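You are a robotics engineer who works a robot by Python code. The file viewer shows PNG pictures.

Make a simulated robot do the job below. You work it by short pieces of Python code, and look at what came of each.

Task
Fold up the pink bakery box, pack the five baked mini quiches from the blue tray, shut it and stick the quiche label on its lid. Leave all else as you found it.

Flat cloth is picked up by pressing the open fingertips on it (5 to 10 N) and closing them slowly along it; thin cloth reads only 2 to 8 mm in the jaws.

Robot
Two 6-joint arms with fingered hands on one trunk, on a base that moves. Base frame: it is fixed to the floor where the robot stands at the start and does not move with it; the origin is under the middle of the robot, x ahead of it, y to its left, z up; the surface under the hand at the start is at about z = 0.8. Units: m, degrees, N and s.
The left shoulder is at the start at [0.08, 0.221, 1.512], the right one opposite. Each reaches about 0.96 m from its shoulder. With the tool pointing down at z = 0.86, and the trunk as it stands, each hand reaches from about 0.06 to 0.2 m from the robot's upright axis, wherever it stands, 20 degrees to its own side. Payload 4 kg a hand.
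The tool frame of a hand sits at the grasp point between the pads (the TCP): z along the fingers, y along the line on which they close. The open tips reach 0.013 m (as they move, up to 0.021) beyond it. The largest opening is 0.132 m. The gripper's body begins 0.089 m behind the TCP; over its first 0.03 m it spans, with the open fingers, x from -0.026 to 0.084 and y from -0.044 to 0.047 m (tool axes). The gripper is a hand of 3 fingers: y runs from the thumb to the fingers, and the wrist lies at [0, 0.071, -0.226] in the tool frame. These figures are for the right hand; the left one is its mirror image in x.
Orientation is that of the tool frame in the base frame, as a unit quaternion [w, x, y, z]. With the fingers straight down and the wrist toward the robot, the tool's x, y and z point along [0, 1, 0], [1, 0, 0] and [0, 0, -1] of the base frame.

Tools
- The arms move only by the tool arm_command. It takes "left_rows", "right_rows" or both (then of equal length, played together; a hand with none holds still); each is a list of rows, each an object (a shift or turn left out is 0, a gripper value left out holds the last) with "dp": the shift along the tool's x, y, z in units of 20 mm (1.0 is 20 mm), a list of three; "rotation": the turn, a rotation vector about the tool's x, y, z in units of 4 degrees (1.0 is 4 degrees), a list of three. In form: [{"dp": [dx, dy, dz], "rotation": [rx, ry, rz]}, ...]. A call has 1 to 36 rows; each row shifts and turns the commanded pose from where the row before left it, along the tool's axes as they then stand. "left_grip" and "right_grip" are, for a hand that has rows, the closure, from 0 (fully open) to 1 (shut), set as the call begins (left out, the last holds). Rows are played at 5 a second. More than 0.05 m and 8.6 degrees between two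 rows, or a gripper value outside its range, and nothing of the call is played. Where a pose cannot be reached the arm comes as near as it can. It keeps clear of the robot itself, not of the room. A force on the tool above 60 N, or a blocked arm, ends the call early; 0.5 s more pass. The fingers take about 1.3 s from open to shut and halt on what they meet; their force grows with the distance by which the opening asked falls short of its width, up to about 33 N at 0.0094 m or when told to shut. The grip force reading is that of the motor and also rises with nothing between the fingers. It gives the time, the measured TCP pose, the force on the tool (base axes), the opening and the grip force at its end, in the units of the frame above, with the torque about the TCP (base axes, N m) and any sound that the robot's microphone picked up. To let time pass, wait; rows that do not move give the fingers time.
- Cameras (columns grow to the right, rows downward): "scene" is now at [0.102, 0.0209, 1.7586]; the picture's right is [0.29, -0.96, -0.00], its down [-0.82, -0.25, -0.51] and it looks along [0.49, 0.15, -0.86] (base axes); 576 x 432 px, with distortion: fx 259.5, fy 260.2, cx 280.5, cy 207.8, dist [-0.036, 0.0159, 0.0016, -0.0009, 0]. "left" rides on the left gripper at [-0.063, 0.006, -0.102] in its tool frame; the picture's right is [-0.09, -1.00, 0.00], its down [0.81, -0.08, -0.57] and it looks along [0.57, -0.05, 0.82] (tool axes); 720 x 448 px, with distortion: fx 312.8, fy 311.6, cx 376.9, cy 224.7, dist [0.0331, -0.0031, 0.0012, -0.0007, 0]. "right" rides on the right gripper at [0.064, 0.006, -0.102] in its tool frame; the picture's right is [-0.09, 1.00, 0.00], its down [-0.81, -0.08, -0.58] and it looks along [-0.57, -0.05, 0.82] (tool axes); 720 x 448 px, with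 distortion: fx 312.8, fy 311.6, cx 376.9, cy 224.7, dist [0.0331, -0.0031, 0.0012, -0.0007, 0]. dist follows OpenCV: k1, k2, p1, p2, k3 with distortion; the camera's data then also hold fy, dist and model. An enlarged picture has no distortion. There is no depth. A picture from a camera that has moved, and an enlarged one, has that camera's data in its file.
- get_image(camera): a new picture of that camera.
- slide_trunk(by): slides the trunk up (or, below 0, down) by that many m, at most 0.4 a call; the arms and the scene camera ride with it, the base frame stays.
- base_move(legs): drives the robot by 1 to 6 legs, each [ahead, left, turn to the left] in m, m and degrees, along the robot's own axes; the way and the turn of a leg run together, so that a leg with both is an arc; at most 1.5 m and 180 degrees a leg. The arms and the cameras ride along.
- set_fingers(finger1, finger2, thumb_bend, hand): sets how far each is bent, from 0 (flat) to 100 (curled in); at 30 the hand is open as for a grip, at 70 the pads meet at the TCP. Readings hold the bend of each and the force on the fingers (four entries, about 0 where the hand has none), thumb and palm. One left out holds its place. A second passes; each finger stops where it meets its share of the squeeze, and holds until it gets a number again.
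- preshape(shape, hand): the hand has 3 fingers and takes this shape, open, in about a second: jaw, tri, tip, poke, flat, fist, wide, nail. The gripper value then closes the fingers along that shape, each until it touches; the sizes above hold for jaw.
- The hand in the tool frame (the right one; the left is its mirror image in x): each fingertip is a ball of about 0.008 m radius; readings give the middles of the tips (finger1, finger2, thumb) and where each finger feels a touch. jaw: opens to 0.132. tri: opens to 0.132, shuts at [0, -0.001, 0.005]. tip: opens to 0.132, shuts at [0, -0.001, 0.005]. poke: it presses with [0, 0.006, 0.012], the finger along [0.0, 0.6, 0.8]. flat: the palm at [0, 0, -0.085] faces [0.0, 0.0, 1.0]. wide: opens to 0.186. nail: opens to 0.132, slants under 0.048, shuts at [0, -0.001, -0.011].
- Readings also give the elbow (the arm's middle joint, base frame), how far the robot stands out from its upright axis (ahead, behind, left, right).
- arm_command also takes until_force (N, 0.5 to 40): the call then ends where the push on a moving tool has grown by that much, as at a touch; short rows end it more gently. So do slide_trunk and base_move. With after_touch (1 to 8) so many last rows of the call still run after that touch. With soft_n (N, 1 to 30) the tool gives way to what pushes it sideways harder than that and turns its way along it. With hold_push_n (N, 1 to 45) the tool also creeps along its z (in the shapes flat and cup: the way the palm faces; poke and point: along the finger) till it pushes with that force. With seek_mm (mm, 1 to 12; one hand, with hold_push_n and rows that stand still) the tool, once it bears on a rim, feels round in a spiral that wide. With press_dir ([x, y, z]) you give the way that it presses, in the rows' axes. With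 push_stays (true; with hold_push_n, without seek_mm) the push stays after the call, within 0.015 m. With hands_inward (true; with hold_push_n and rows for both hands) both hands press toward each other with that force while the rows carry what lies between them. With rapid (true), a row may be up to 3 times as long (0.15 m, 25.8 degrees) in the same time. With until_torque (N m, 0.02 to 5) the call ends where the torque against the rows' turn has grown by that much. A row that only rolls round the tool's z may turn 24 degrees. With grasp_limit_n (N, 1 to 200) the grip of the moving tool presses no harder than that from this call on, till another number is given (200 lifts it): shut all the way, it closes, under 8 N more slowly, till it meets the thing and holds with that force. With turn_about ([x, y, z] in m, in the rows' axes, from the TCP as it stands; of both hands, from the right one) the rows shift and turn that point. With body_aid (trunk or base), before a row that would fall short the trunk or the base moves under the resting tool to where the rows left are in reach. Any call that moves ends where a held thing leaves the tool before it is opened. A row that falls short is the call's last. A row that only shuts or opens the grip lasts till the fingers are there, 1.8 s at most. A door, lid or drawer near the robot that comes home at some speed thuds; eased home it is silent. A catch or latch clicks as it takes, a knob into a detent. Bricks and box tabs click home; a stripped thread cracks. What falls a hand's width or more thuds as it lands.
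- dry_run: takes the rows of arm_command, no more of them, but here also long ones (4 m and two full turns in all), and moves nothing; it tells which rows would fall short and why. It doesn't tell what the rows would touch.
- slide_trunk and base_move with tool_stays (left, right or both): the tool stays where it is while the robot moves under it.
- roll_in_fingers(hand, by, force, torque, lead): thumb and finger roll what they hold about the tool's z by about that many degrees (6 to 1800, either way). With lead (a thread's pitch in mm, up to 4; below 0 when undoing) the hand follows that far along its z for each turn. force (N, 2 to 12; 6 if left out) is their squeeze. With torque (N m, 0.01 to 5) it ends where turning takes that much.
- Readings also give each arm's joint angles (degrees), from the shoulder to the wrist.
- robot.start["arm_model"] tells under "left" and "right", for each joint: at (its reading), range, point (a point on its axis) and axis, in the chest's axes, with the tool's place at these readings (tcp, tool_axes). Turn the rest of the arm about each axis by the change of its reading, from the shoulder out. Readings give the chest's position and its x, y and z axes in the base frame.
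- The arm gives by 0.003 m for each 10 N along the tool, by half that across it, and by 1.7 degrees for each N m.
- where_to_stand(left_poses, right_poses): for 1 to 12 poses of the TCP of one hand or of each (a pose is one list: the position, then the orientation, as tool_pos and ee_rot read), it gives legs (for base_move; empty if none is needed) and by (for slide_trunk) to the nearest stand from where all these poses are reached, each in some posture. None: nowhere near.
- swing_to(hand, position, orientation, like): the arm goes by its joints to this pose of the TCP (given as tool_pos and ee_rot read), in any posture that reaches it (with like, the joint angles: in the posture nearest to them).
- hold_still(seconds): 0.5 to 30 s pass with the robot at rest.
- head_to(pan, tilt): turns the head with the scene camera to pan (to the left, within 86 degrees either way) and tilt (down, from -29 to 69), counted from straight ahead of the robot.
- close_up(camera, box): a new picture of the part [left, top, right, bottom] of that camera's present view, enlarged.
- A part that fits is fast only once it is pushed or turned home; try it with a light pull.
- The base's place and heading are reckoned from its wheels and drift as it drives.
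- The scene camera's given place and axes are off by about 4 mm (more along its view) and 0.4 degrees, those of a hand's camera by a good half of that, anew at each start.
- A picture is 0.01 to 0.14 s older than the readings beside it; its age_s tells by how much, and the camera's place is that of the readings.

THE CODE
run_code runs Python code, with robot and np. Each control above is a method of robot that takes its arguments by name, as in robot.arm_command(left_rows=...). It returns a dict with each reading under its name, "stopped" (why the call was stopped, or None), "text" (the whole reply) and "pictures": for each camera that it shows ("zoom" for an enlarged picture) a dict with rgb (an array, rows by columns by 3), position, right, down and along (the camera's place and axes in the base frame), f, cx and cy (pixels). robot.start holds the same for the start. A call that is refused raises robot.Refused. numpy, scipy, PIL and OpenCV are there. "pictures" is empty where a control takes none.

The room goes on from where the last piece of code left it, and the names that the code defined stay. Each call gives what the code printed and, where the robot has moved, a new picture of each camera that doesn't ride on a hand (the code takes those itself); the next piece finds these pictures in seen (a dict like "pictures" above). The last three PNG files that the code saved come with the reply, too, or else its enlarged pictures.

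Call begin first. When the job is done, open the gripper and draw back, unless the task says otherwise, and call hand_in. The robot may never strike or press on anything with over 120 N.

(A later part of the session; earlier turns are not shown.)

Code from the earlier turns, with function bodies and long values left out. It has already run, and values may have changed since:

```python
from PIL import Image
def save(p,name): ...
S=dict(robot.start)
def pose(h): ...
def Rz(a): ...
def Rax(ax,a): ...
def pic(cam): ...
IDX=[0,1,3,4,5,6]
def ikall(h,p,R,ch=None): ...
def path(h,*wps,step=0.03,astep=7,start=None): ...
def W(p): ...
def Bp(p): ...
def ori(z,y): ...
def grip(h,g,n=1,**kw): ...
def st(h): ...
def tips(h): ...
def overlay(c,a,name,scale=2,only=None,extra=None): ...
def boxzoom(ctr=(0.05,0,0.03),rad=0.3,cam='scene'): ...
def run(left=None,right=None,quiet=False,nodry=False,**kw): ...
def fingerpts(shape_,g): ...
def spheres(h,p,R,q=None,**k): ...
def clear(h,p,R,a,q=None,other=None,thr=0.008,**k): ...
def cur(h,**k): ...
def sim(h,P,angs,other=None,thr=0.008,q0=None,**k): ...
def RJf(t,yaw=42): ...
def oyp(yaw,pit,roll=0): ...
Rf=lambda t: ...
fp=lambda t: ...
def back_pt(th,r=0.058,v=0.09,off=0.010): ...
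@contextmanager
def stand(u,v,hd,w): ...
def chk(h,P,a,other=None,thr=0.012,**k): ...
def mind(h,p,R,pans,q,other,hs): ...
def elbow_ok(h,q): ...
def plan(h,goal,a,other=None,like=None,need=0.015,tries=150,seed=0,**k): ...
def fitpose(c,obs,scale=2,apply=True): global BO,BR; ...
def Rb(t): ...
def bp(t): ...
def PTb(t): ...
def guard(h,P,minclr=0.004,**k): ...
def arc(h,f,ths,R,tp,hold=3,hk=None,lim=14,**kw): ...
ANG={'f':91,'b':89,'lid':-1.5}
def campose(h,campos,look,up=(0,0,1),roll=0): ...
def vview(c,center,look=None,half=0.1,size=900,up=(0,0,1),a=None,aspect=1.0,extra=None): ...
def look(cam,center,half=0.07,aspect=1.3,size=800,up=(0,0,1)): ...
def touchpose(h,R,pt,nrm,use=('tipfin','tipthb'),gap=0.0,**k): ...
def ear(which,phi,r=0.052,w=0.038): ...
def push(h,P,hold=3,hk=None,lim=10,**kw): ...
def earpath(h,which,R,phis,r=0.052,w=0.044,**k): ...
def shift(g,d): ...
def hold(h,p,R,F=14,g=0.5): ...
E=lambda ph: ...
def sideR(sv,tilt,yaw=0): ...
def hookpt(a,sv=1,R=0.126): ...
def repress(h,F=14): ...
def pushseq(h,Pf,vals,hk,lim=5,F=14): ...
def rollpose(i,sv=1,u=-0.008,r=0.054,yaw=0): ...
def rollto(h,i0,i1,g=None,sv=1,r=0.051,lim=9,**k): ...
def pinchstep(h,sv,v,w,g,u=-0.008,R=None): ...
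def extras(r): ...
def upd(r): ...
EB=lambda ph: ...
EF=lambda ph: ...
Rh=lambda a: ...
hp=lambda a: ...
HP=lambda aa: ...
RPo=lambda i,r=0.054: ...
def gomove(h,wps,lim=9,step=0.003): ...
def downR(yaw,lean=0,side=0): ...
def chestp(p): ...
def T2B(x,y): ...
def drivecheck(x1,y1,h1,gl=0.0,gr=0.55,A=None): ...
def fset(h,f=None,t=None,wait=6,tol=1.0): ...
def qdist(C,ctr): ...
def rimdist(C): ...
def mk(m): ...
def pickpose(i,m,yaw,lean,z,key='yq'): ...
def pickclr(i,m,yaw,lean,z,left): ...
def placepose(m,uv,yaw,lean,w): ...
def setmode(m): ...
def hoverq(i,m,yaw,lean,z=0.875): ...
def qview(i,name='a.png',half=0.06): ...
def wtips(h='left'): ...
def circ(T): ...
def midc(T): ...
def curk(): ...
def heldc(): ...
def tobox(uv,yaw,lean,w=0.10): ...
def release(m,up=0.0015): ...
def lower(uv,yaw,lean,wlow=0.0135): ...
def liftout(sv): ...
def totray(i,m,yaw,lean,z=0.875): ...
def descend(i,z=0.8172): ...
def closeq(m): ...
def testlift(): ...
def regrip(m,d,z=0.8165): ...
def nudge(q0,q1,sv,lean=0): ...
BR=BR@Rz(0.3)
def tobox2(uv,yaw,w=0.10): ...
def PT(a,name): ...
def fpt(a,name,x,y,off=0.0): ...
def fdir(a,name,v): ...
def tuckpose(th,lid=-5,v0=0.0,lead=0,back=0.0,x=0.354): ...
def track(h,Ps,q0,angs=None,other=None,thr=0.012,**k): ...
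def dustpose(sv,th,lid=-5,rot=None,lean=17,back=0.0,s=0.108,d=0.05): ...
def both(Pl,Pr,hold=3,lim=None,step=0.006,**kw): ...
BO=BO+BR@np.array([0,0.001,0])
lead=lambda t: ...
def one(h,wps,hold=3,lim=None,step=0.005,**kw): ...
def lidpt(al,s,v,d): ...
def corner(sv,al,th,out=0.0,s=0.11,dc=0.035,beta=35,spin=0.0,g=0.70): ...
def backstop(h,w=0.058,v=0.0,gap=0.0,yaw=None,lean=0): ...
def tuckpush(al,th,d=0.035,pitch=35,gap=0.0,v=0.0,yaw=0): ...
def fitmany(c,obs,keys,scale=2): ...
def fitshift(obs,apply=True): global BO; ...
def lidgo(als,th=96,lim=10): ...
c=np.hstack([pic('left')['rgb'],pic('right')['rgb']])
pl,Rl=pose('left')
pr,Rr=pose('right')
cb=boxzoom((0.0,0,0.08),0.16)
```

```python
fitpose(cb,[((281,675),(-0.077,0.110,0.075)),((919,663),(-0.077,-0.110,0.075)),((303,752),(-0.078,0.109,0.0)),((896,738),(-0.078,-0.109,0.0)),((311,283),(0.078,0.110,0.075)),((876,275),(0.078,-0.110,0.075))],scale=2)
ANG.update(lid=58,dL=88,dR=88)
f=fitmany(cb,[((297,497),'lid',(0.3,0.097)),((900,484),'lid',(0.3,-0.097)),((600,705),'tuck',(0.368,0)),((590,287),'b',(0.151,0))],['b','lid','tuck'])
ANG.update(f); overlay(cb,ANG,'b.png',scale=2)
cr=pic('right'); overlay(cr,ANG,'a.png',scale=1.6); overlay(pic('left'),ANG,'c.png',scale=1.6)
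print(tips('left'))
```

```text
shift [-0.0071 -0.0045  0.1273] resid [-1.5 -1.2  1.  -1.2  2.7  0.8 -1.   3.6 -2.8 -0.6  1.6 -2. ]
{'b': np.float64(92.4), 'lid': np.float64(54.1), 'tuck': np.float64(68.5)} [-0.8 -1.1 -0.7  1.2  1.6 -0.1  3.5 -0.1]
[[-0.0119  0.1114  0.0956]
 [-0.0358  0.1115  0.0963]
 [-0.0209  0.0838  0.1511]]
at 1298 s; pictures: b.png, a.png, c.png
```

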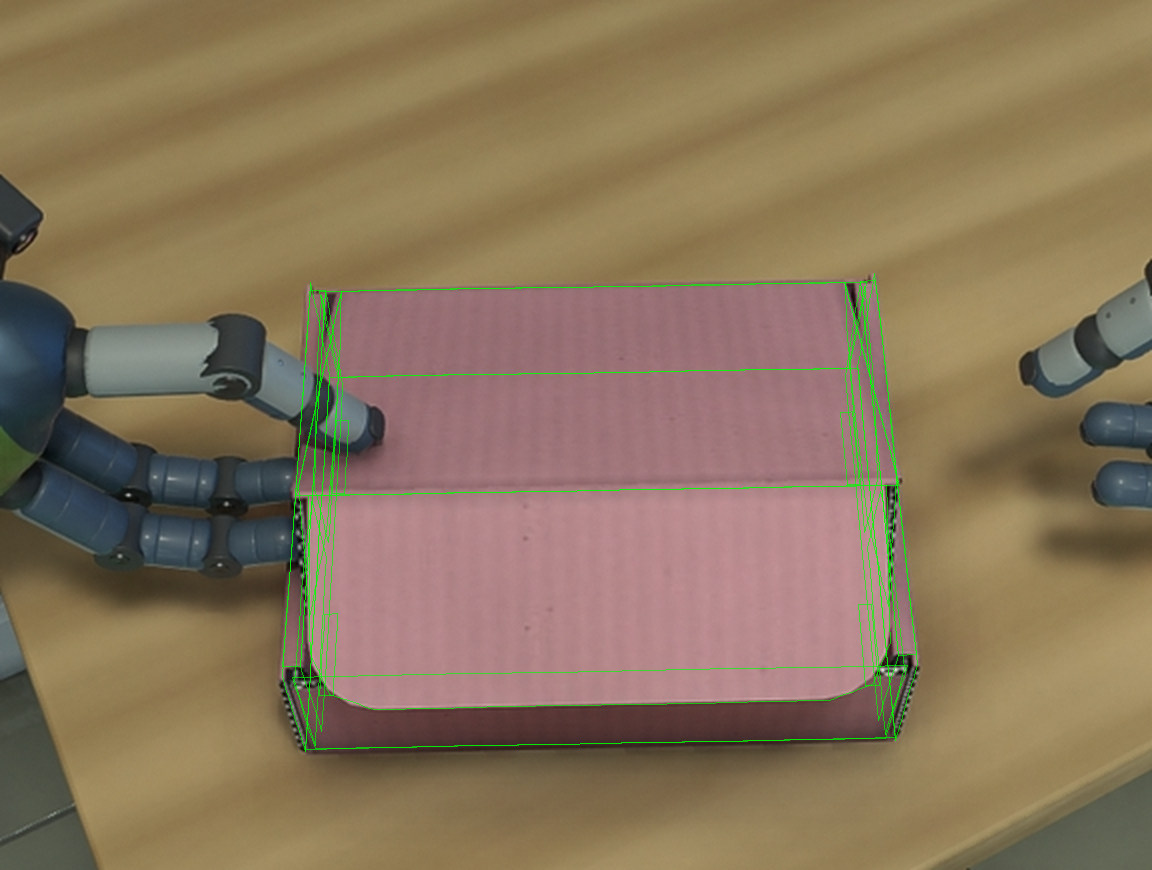

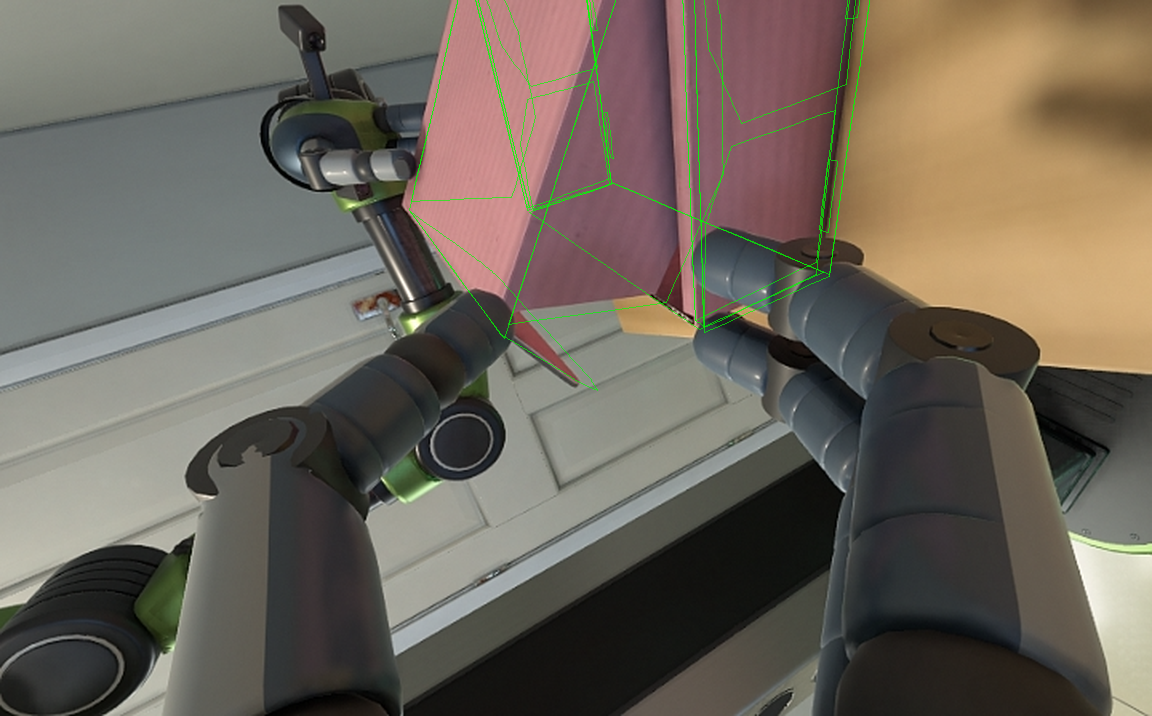

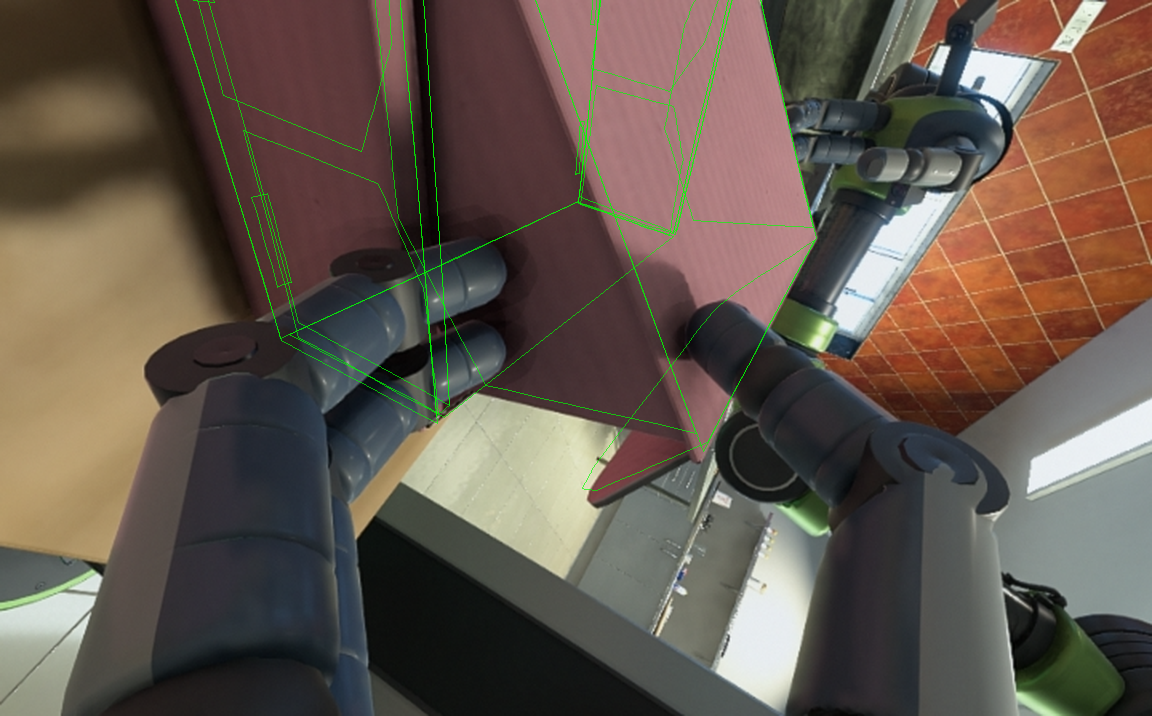

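```python
BO=BO+BR@np.array([0,0.004,0])
def front(al,th,b=88,dt=0.037,tilt=38,v=-0.008,g=0.55,lift=0.0,out=0.0):
    "al absolute lid angle; fingers on the tuck's outer face, thumb on the lid"
    a=dict(ANG,b=b,lid=al+90-b,tuck=th); M=PT(a,'lid')[:3,:3]; e1,nn=M[:,0],M[:,2]; t=np.radians(tilt)
    y=e1*np.cos(t)+nn*np.sin(t); z=-e1*np.sin(t)+nn*np.cos(t); R=BR@np.array([np.cross(y,z),y,z]).T
    F=fpt(a,'tuck',0.3+dt,v,-0.00925-out)-nn*lift; Ft=fingerpts('jaw',g)[0][3]
    return (W(F)-R@np.array([0,Ft[0],Ft[1]]),R),a
fs=[(56.5,68,90,0.046,0.012),(56.5,68,90,0.046,0),(56.5,88,88,0.039,0),(56.5,108,86,0.037,0),(64,108,86,0.037,0),(72,106,86,0.036,0)]
PA=[front(al,th,b,dt,out=o) for al,th,b,dt,o in fs]; Ps=[x[0] for x in PA]; As=[x[1] for x in PA]
for a in As: print('tuck tip',fpt(a,'tuck',0.368,0))
cu,cv,cw=Bp(S['chest position'])
for w in(0.56,0.64,0.70):
  with stand(cu,cv,0,w):
    print(w,'left',[np.round(s[IDX]).astype(int).tolist() for s in ikall('left',*pose('left'))])
    for q in ikall('right',*Ps[0]):
        if q[5]<0: track('right',Ps,q,As,[spheres('left',*pose('left'),g=0.66)]*6,g=0.55,thr=0.01)
```

```text
tuck tip [-0.1033  0.      0.1187]
tuck tip [-0.1033  0.      0.1187]
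tuck tip [-0.0842  0.      0.1018]
tuck tip [-0.0603  0.      0.0915]
tuck tip [-0.0612  0.      0.0728]
tuck tip [-0.0619  0.      0.0529]
0.56 left [[16, 2, 91, 103, -105, 100], [16, 2, 91, -77, 105, -80]]
   r 0 [-0.0603 -0.008   0.1565] [ -40    0  130  -27  -93 -150]  tipthb/lid:4 thb2/lid:9
   r 1 [-0.0535 -0.008   0.1466] [ -40    0  128  -26  -91 -150]  tipthb/lid:-1 tipfin/tuck:0 thb2/lid:5 fin2/tuck:5
   r 2 [-0.038  -0.008   0.1386] [ -38    1  125  -25  -89 -150]  tipthb/lid:-0 tipfin/tuck:0 fin2/tuck:5 thb2/lid:5
   r 3 [-0.024  -0.008   0.1317] [ -37    2  122  -25  -87 -151]  tipfin/tuck:0 tipthb/lid:0 fin2/tuck:4 thb2/lid:6
   r 4 [-0.0305 -0.008   0.1173] [ -40   -4  124  -31  -78 -145]  tipfin/tuck:0 tipthb/lid:0 fin2/tuck:4 thb2/lid:6
   r 5 [-0.0366 -0.008   0.1026] [ -44  -10  124  -40  -69 -137]  tipfin/tuck:0 tipthb/lid:1 tipfin/f:4 fin2/tuck:4 fin2/f:5 thb2/lid:7
0.64 left [[16, 4, 75, 99, -107, 85], [16, 4, 75, -81, 107, -95]]
   r 0 [-0.0603 -0.008   0.1565] [ -40   -6  121  -27  -80 -143]  tipthb/lid:4 thb2/lid:9
   r 1 [-0.0535 -0.008   0.1466] [ -40   -5  119  -27  -78 -143]  tipthb/lid:-1 tipfin/tuck:0 thb2/lid:5 fin2/tuck:5
   r 2 [-0.038  -0.008   0.1386] [ -38   -4  116  -26  -76 -144]  tipthb/lid:-0 tipfin/tuck:0 fin2/tuck:5 thb2/lid:5
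   r 3 [-0.024  -0.008   0.1317] [ -37   -3  113  -26  -74 -145]  tipfin/tuck:0 tipthb/lid:0 fin2/tuck:4 thb2/lid:6
   r 4 [-0.0305 -0.008   0.1173] [ -40   -8  114  -34  -66 -137]  tipfin/tuck:0 tipthb/lid:0 fin2/tuck:4 thb2/lid:6
   r 5 [-0.0366 -0.008   0.1026] [ -44  -12  112  -45  -59 -126]  tipfin/tuck:0 tipthb/lid:1 tipfin/f:4 fin2/tuck:4 fin2/f:5 thb2/lid:7
0.7 left [[16, 8, 58, 96, -109, 73], [16, 8, 58, -84, 109, -107]]
   r 0 [-0.0603 -0.008   0.1565] [ -40   -8  113  -29  -71 -138]  tipthb/lid:4 thb2/lid:9
   r 1 [-0.0535 -0.008   0.1466] [ -40   -7  111  -29  -69 -138]  tipthb/lid:-1 tipfin/tuck:0 thb2/lid:5 fin2/tuck:5
   r 2 [-0.038  -0.008   0.1386] [ -38   -6  108  -28  -67 -139]  tipthb/lid:-0 tipfin/tuck:0 fin2/tuck:5 thb2/lid:5
   r 3 [-0.024  -0.008   0.1317] [ -37   -4  105  -27  -65 -140]  tipfin/tuck:0 tipthb/lid:0 fin2/tuck:4 thb2/lid:6
   r 4 [-0.0305 -0.008   0.1173] [ -40   -8  104  -37  -58 -131]  tipfin/tuck:0 tipthb/lid:0 fin2/tuck:4 thb2/lid:6
   r 5 [-0.0366 -0.008   0.1026] [ -44  -12  102  -50  -52 -118]  tipfin/tuck:0 tipthb/lid:1 tipfin/f:4 fin2/tuck:4 fin2/f:5 thb2/lid:7
at 1298 s; pictures: none, as the robot has not moved
```

```python
oth=cur('left',g=0.66)
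P=plan('right',[30,10,0,115,70,-90,105],ANG,oth,need=0.04,g=0.66); run(right=P,quiet=True); st('right')
r=grip('right',0.55,1)
P=plan('right',[10,0,0,130,-10,-85,-150],ANG,oth,need=0.05,g=0.55); run(right=P,quiet=True); st('right')
(p0,R0),_=front(56.5,68,90,0.046,out=0.012)
P=plan('right',(p0+[0,0,0.035],R0),ANG,oth,like=[-40,0,0,130,-27,-93,-150],need=0.025,g=0.55); run(right=P+[P[-1]],quiet=True); st('right'); st('left')
overlay(pic('right'),ANG,'a.png',scale=1.6); overlay(pic('left'),ANG,'c.png',scale=1.6)
```

```text
plan right try 0 rows 8 q1 [ 30.  10. 115.  70. -90. 105.] end clearance 0.165
right B [ 0.1035 -0.3179  0.2213] z [ 0.5627  0.2523 -0.7872] y [-0.348  -0.7914 -0.5025] F [0.9775 0.2333 0.3   ] w 0.0435 J [30.0, 10.4, 0.0, 114.7, 70.0, -90.0, 104.8] ff [0.0, 0.1, 0.0, 0.0, 0.0, 0.0]
plan right try 0 rows 38 q1 [  10.    0.  130.  -10.  -85. -150.] end clearance 0.138
right B [ 0.0241 -0.296   0.161 ] z [ 0.2071  0.1402 -0.9682] y [-0.7679  0.6365 -0.0721] F [-0.0328  0.0945 -0.5   ] w 0.0591 J [9.8, 0.2, 0.0, 129.7, -10.0, -84.7, -149.8] ff [0.1, 0.0, 0.0, 0.0, 0.1, 0.0]
plan right try 10 rows 11 q1 [ -41.    4.  132.  -27.  -98. -153.] end clearance 0.035
right B [-0.0652 -0.0056  0.1943] z [ 0.0753 -0.0045 -0.9972] y [-0.9972 -0.0015 -0.0753] F [ 0.1851  0.3818 -0.6   ] w 0.0591 J [-42.3, 4.0, 0.0, 133.0, -28.0, -99.5, -153.1] ff [0.1, 0.0, 0.0, 0.0, 0.0, 0.0]
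left B [-0.0223  0.0986  0.1244] z [-0.0292 -0.8845 -0.4656] y [-0.0466  0.4665 -0.8833] F [-0.0251 -0.5379  1.8   ] w 0.0449 J [17.6, 0.5, 0.0, 93.0, 103.5, -104.9, 100.1] ff [0.0, 0.0, 0.0, 0.0, 0.7, 0.1]
at 1312 s; pictures: scene, a.png, c.png
```

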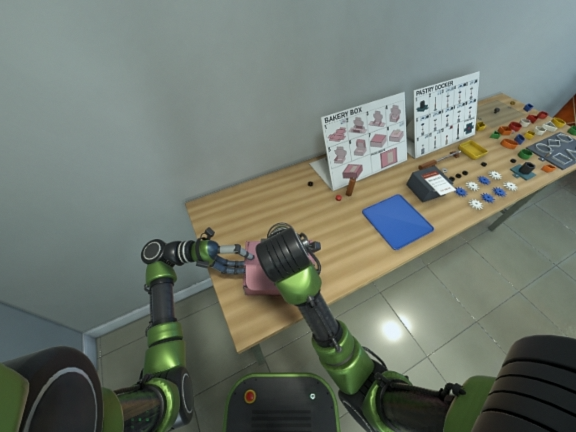

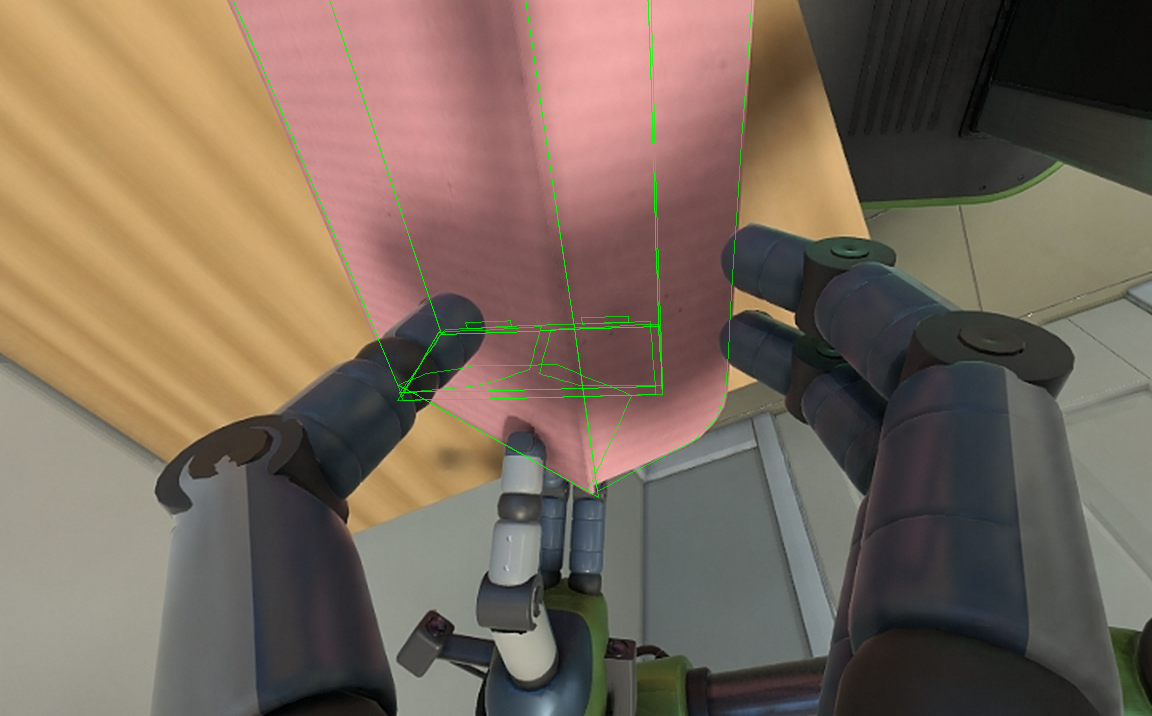

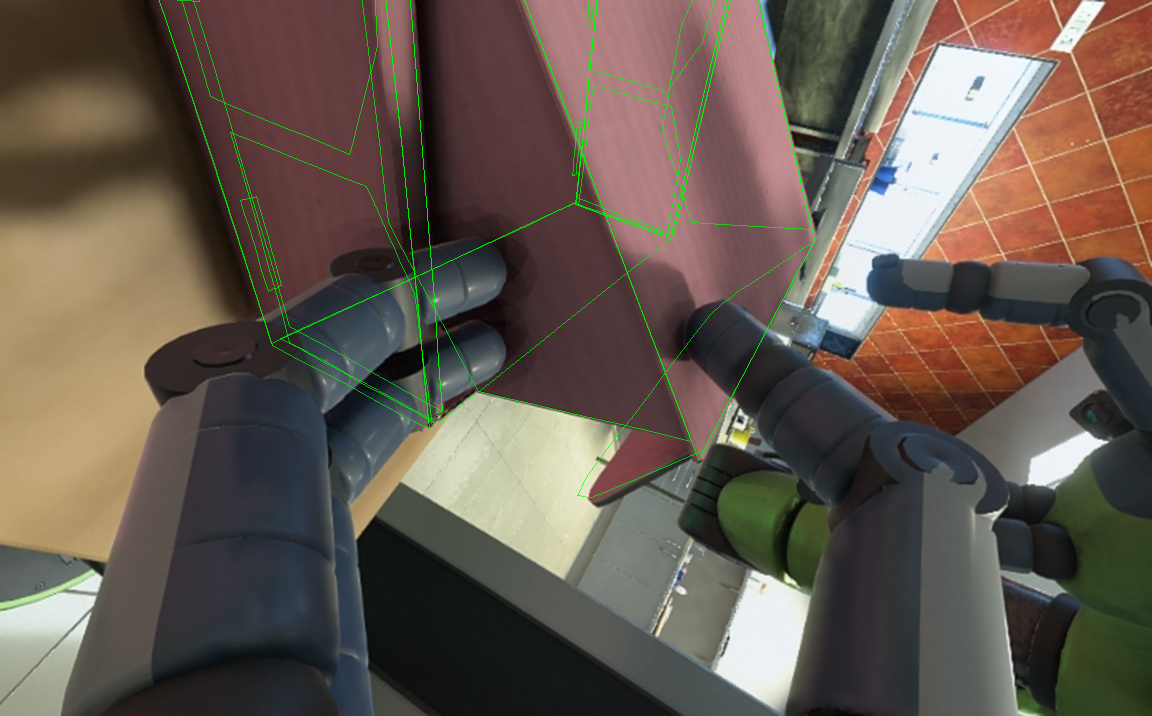

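```python
one('right',[front(56.5,68,90,0.046,out=0.012)[0],front(56.5,68,90,0.046,out=0.0)[0]],lim=5,step=0.004)
pl,Rl=pose('left')
Rn=BR@Rax([0,0,1],14)@BR.T@Rl
one('left',[(pl+BR@np.array([0.002,0.012,0.005]),Rl),(pl+BR@np.array([0.0,0.05,0.012]),Rl),(pl+BR@np.array([-0.075,0.075,0.012]),Rn)],lim=5,step=0.008)
overlay(pic('right'),ANG,'a.png',scale=1.6); overlay(pic('left'),ANG,'c.png',scale=1.6)
```

```text
left [-0.0239  0.0996  0.1254] F [ 0.  -0.6  0.5] w 0.0438 ff [0.0, 0.0, 0.0, 0.1, 0.0, 0.1]
  right [-0.0524 -0.0077  0.1456] F [-0.9  0.4  1.5] w 0.0596 ff [0.7, 0.3, 0.0, 0.0, 0.5, 0.0]
  left [-0.0974  0.1733  0.1375] F [-0.1  0.1 -0.1] w 0.0438 ff [0.1, 0.0, 0.0, 0.0, 0.0, 0.0]
  right [-0.0522 -0.0081  0.1453] F [-0.6  0.3  0.4] w 0.0595 ff [0.3, 0.5, 0.0, 0.0, 0.3, 0.1]
at 1323 s; pictures: scene, a.png, c.png
```

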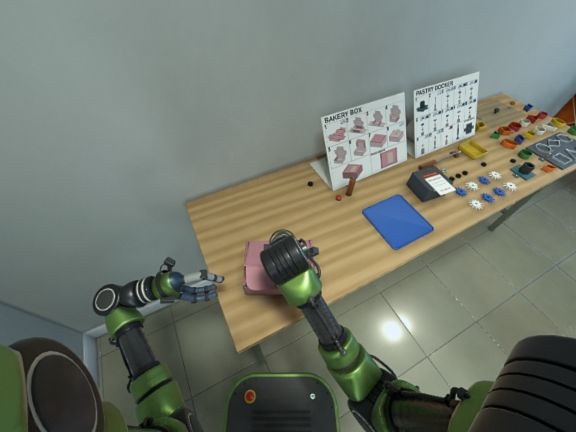

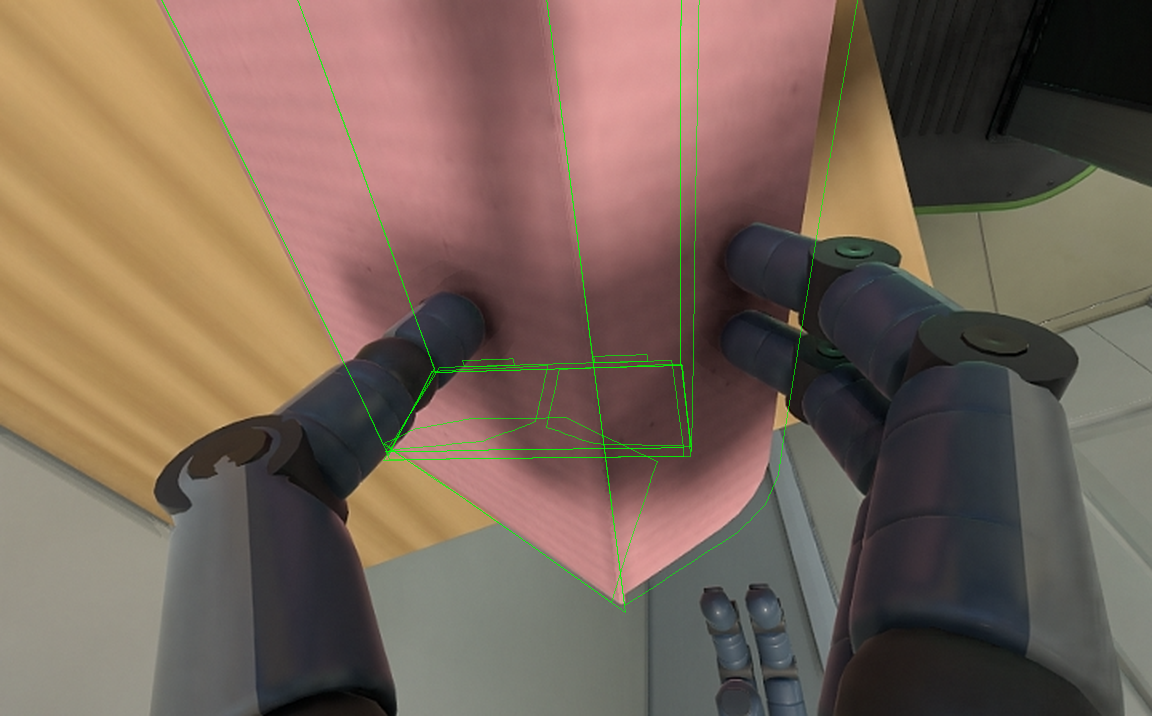

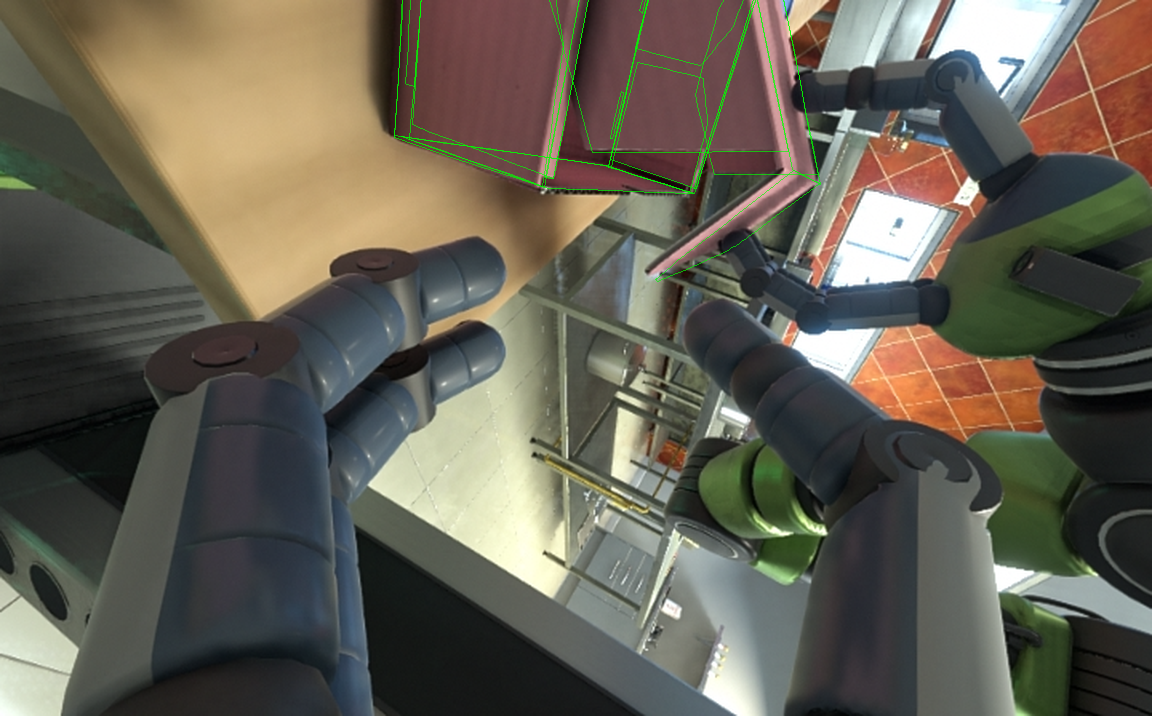

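```python
def side(name,a=None):
    v=look('left',[-0.04,0.06,0.09],half=0.075,size=700)
    if a: overlay(v,a,name,scale=1)
    else: save(v,name)
    return v
P1,a1=front(56.5,88,90,0.040); one('right',[P1],lim=10,step=0.002); side('a.png',a1)
P2,a2=front(56.5,100,88,0.038); one('right',[P2],lim=10,step=0.002); side('b.png',a2)
```

```text
left [-0.0975  0.1733  0.1375] F [ 0.1  0.3 -0.2] w 0.0438 ff [0.0, 0.0, 0.0, 0.0, 0.0, 0.0]
  right [-0.0398 -0.0085  0.1401] F [-1.8 -0.1  2.4] w 0.0596 ff [1.1, 1.0, 0.0, 0.0, 1.4, 0.0]
  left [-0.0976  0.1734  0.1375] F [-0.6  0.1  0.1] w 0.0438 ff [0.1, 0.0, 0.0, 0.0, 0.0, 0.1]
  right [-0.0309 -0.0096  0.1329] F [-1.7  0.2  3. ] w 0.0586 ff [0.8, 0.9, 0.1, 0.1, 2.3, 0.0]
at 1327 s; pictures: scene, a.png, b.png
```

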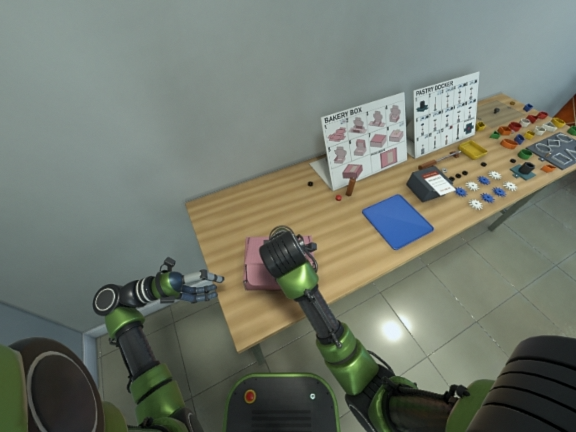

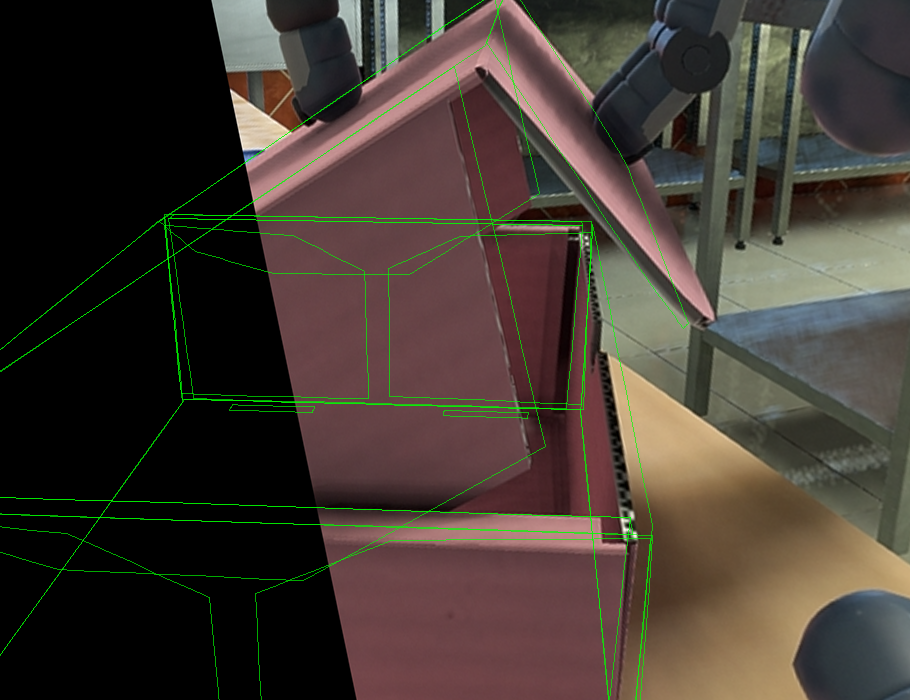

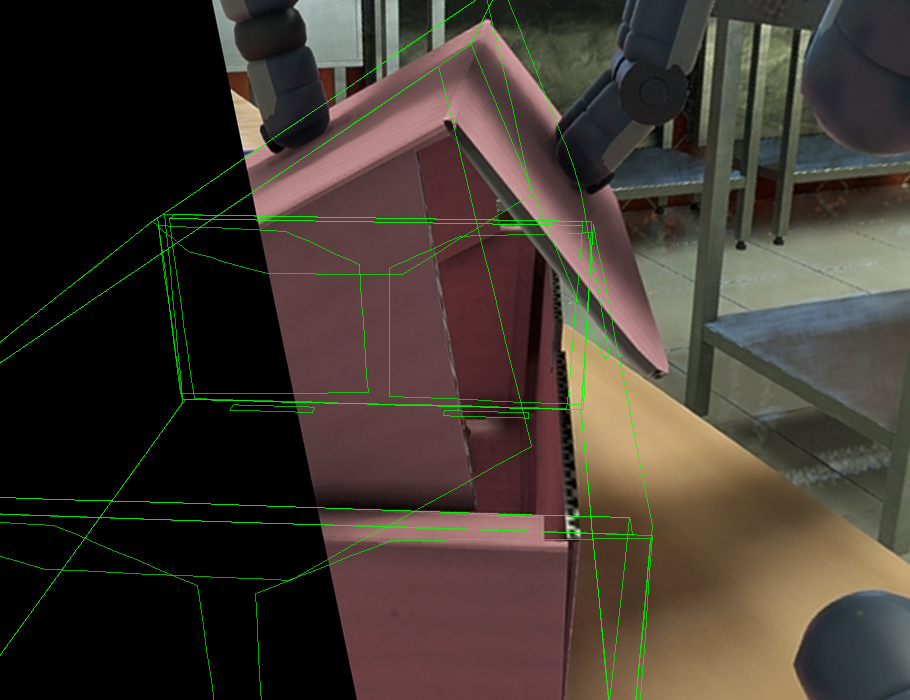

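```python
pr,Rr=pose('right')
one('right',[(pr+BR@np.array([-0.006,0,0.008]),Rr),(pr+BR@np.array([-0.009,0,0.014]),Rr)],lim=6,step=0.002)
v=side('a.png',dict(ANG,b=90,lid=58,tuck=70))
cb=boxzoom((0.0,0,0.08),0.16); overlay(cb,ANG,'b.png',scale=2)
overlay(pic('right'),ANG,'c.png',scale=1.6)
```

```text
left [-0.0975  0.1733  0.1375] F [ 0.8  0.8 -0.8] w 0.0438 ff [0.0, 0.0, 0.0, 0.0, 0.0, 0.1]
  right [-0.0402 -0.0084  0.146 ] F [ 0.2 -0.1  0.4] w 0.06 ff [0.0, 0.3, 0.0, 0.0, 0.0, 0.0]
at 1330 s; pictures: scene, a.png, b.png, c.png
```

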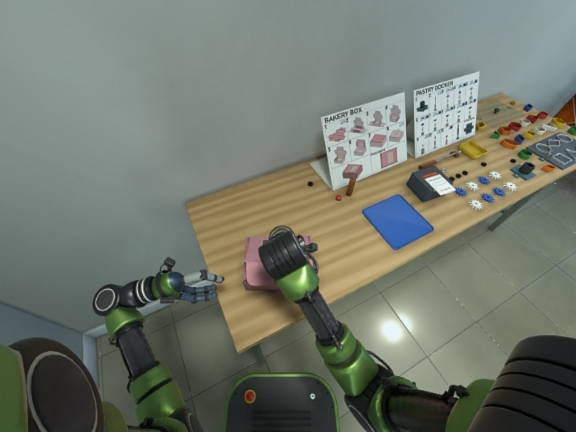

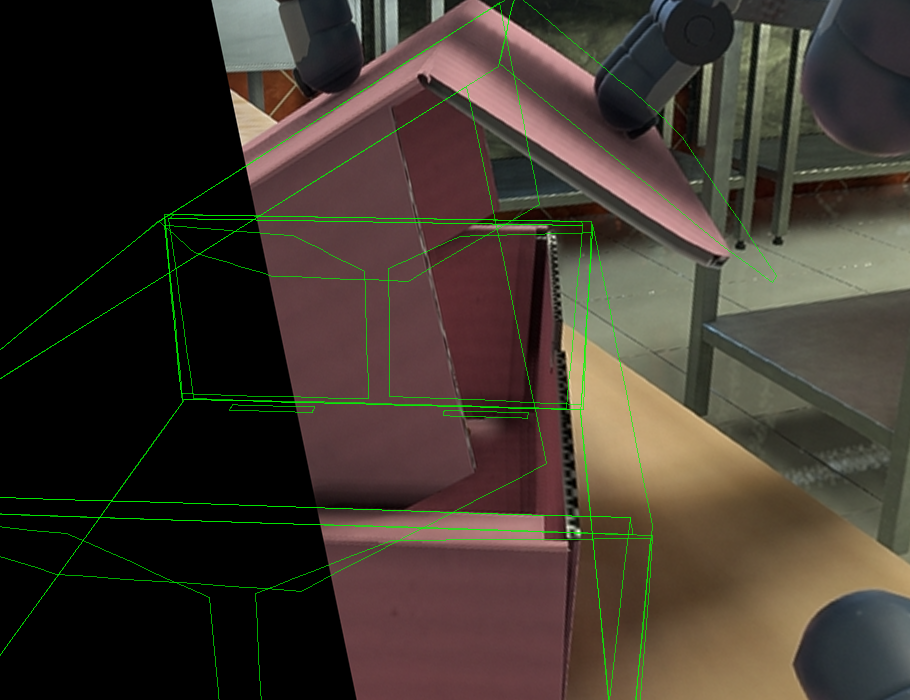

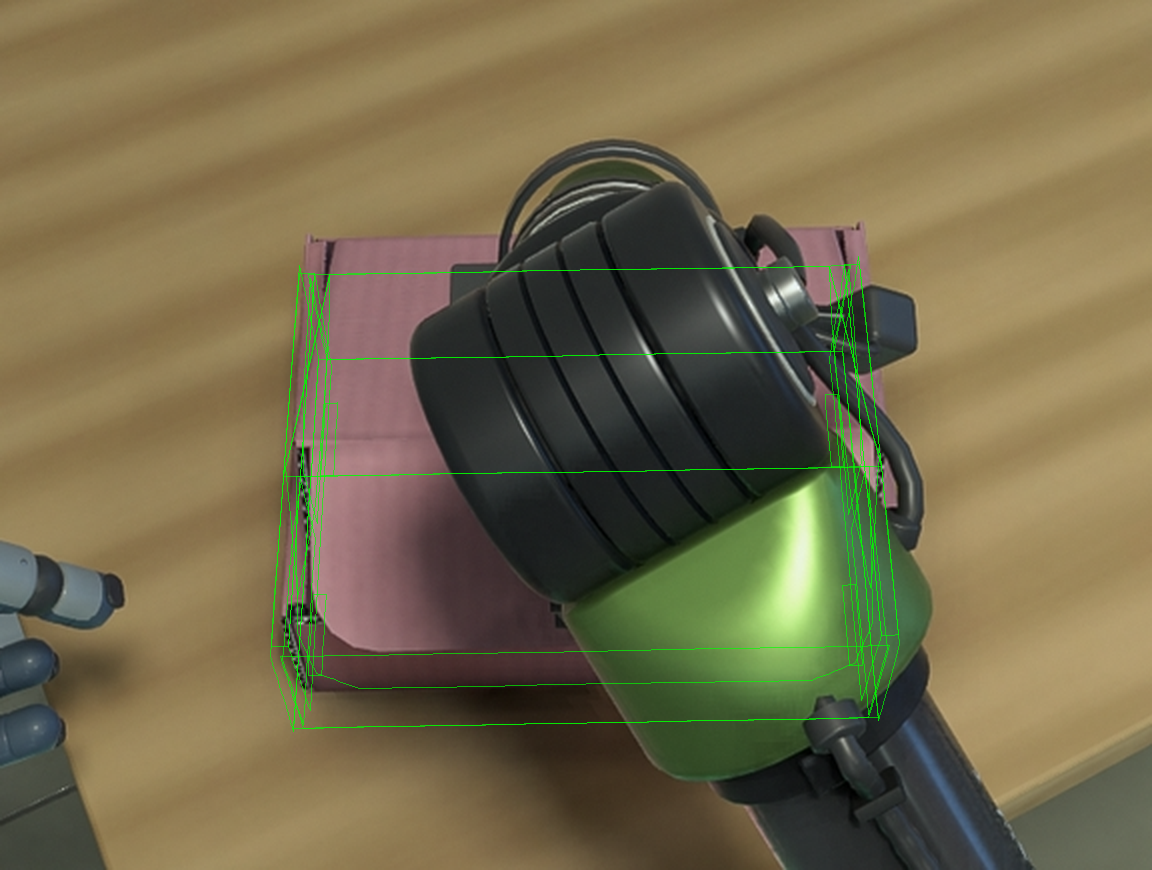

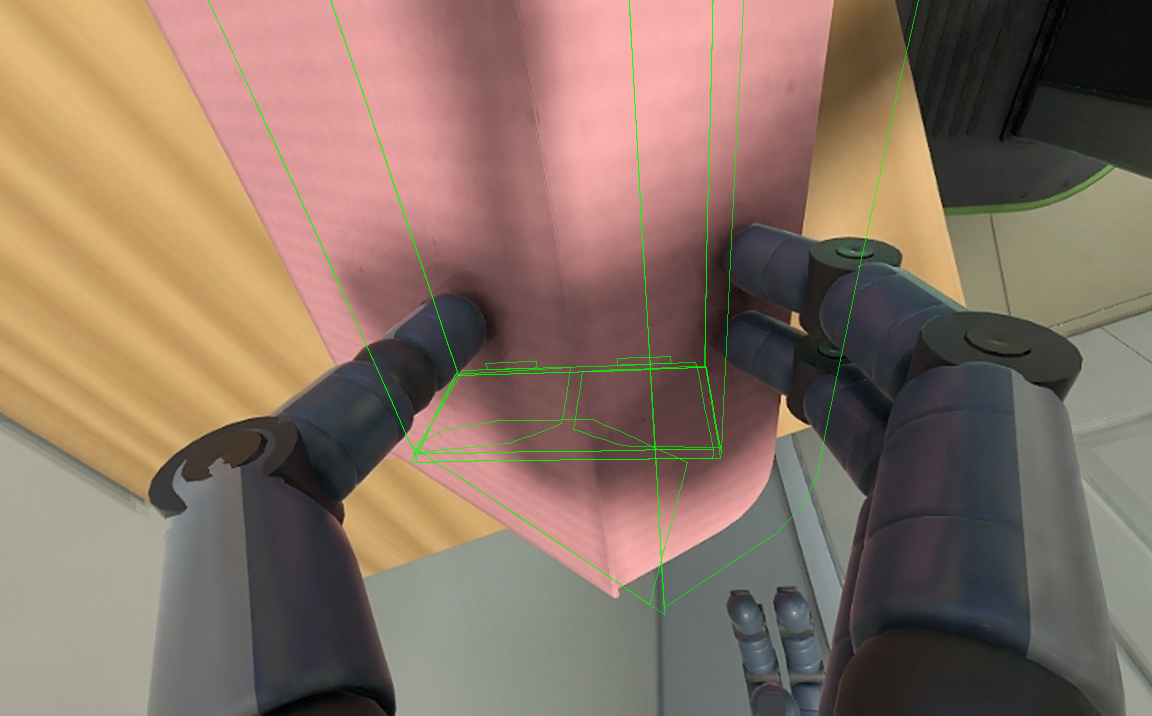

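```python
fitpose(cb,[((284,617),(-0.077,0.110,0.075)),((306,690),(-0.078,0.109,0.0)),((306,234),(0.078,0.110,0.075)),((864,223),(0.078,-0.110,0.075))],scale=2)
BO=BO+BR@np.array([0,0.004,0]); ANG.update(b=91,lid=56,tuck=68.5)
v=side('a.png',ANG); overlay(pic('right'),ANG,'c.png',scale=1.6)
def stoppose(pitch=38,yaw=10,w=0.056,v=0.0,gap=0.0,g=0.8):
    R=BR@Rz(-yaw)@BR.T@ori([0,-np.cos(np.radians(pitch)),-np.sin(np.radians(pitch))],[0,np.sin(np.radians(pitch)),-np.cos(np.radians(pitch))])
    return touchpose('left',R,[0.0775,v,w],[1,0,0],use=('tipfin',),gap=gap,g=g)
for pitch,yaw in((38,10),(30,10),(45,15),(25,20)):
    p,R=stoppose(pitch,yaw); ss=[s for s in ikall('left',p,R) if s[5]<0]
    print(pitch,yaw,Bp(p),BR.T@R[:,2],[np.round(s[IDX]).astype(int).tolist() for s in ss],clear('left',p,R,ANG,ss[0] if ss else None,spheres('right',*front(57,106,88)[0],S['right_joint angles'],g=0.55),0.02,g=0.8))
```

```text
shift [ 0.0151 -0.0033  0.4314] resid [-2.1 -3.4  1.   4.2  0.5  0.3  0.8 -1.2]
38 10 [ 0.0971 -0.0084  0.0738] [-0.1368 -0.776  -0.6157] [[0, 28, 53, 91, -99, 81]] tipfin/b:2 fin2/b:3 fin1/b:6 fin0/b:12 fin0/lid:12 tipfin/lid:13 fin1/lid:13 tipthb/b:13 tipthb/lid:13 fin2/lid:14
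30 10 [ 0.0976 -0.0059  0.0748] [-0.1504 -0.8529 -0.5   ] [[1, 31, 42, 97, -102, 75]] tipfin/b:2 fin2/b:3 fin1/b:6 fin0/b:12 tipfin/lid:13 fin0/lid:13 fin2/lid:15 tipthb/b:16 tipthb/lid:16 fin1/lid:18
45 15 [ 0.0956 -0.0102  0.0726] [-0.183  -0.683  -0.7071] [[-2, 30, 54, 84, -101, 83]] tipfin/b:2 fin2/b:3 fin1/b:8 tipthb/b:9 tipthb/lid:9 tipfin/lid:13 thb2/b:13 thb2/lid:13 fin2/lid:14 fin1/lid:14
25 20 [ 0.0966 -0.004   0.0752] [-0.31   -0.8517 -0.4226] [] tipfin/b:2 fin2/b:3 fin1/b:10 tipfin/lid:13 tipthb/b:15 tipthb/lid:15 fin2/lid:16 thb2/b:19 thb2/lid:19
at 1330 s; pictures: a.png, c.png
```

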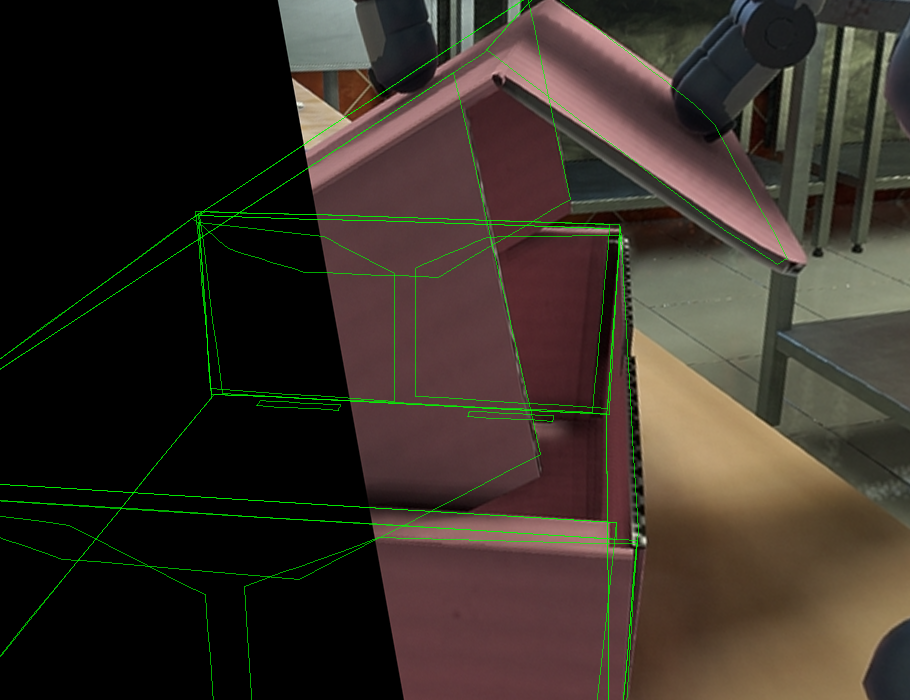

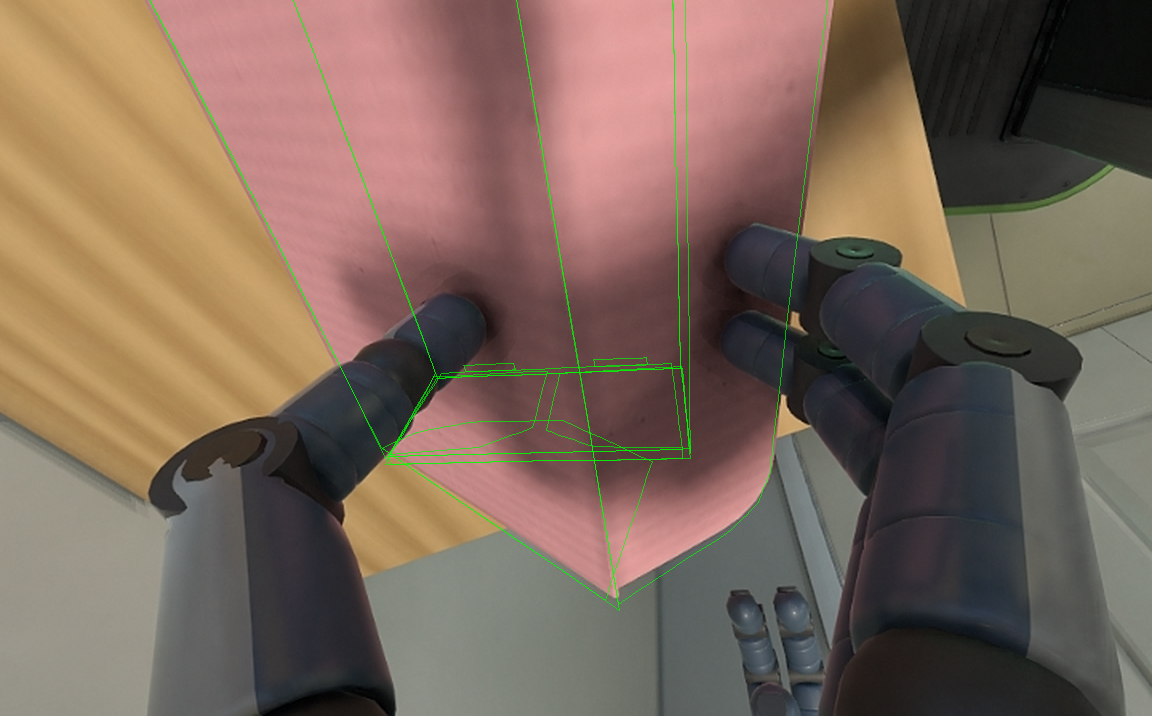

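```python
r=grip('left',0.8,1,grasp_limit_n=25)
oth=cur('right',g=0.55)
p,R=stoppose(38,6,v=-0.012,gap=0.025)
P=plan('left',(p+BR@np.array([0,0.10,0.03]),R),ANG,oth,like=[0,28,0,53,91,-99,81],need=0.025,g=0.8); run(left=P,quiet=True)
P=path('left',(p,R),step=0.015); print(chk('left',P,ANG,oth,thr=0.015,g=0.8)); run(left=P+[P[-1]],quiet=True); st('left')
one('left',[stoppose(38,6,v=-0.012,gap=0.0)],lim=5,step=0.003); print(tips('left'))
overlay(pic('left'),ANG,'a.png',scale=1.6); overlay(pic('right'),ANG,'c.png',scale=1.6)
```

```text
plan left try 7 rows 13 q1 [   9.   30.   55.   91. -104.   85.] end clearance 0.028
([], array([ -0.8446,  30.5087,   0.    ,  48.6068,  91.2982, -93.9484,  79.3002]))
left B [ 0.1232 -0.0187  0.0716] z [-0.0835 -0.7838 -0.6154] y [ 0.061   0.6124 -0.7882] F [ 0.0335 -0.4109  0.    ] w 0.026 J [-0.9, 29.7, 0.0, 50.3, 91.3, -93.9, 80.1] ff [0.0, 0.0, 0.1, 0.1, 0.0, 0.0]
  left [ 0.0982 -0.0239  0.0738] F [-0.3  0.6  0.1] w 0.026 ff [0.2, 0.0, 0.1, 0.0, 0.0, 0.0]
  right [-0.0556 -0.0085  0.1457] F [0.7 0.7 0.8] w 0.0599 ff [0.0, 0.4, 0.0, 0.0, 0.2, 0.0]
[[ 0.111  -0.0165  0.0544]
 [ 0.0869 -0.0134  0.0547]
 [ 0.0964 -0.0406  0.0882]]
at 1339 s; pictures: scene, a.png, c.png
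```

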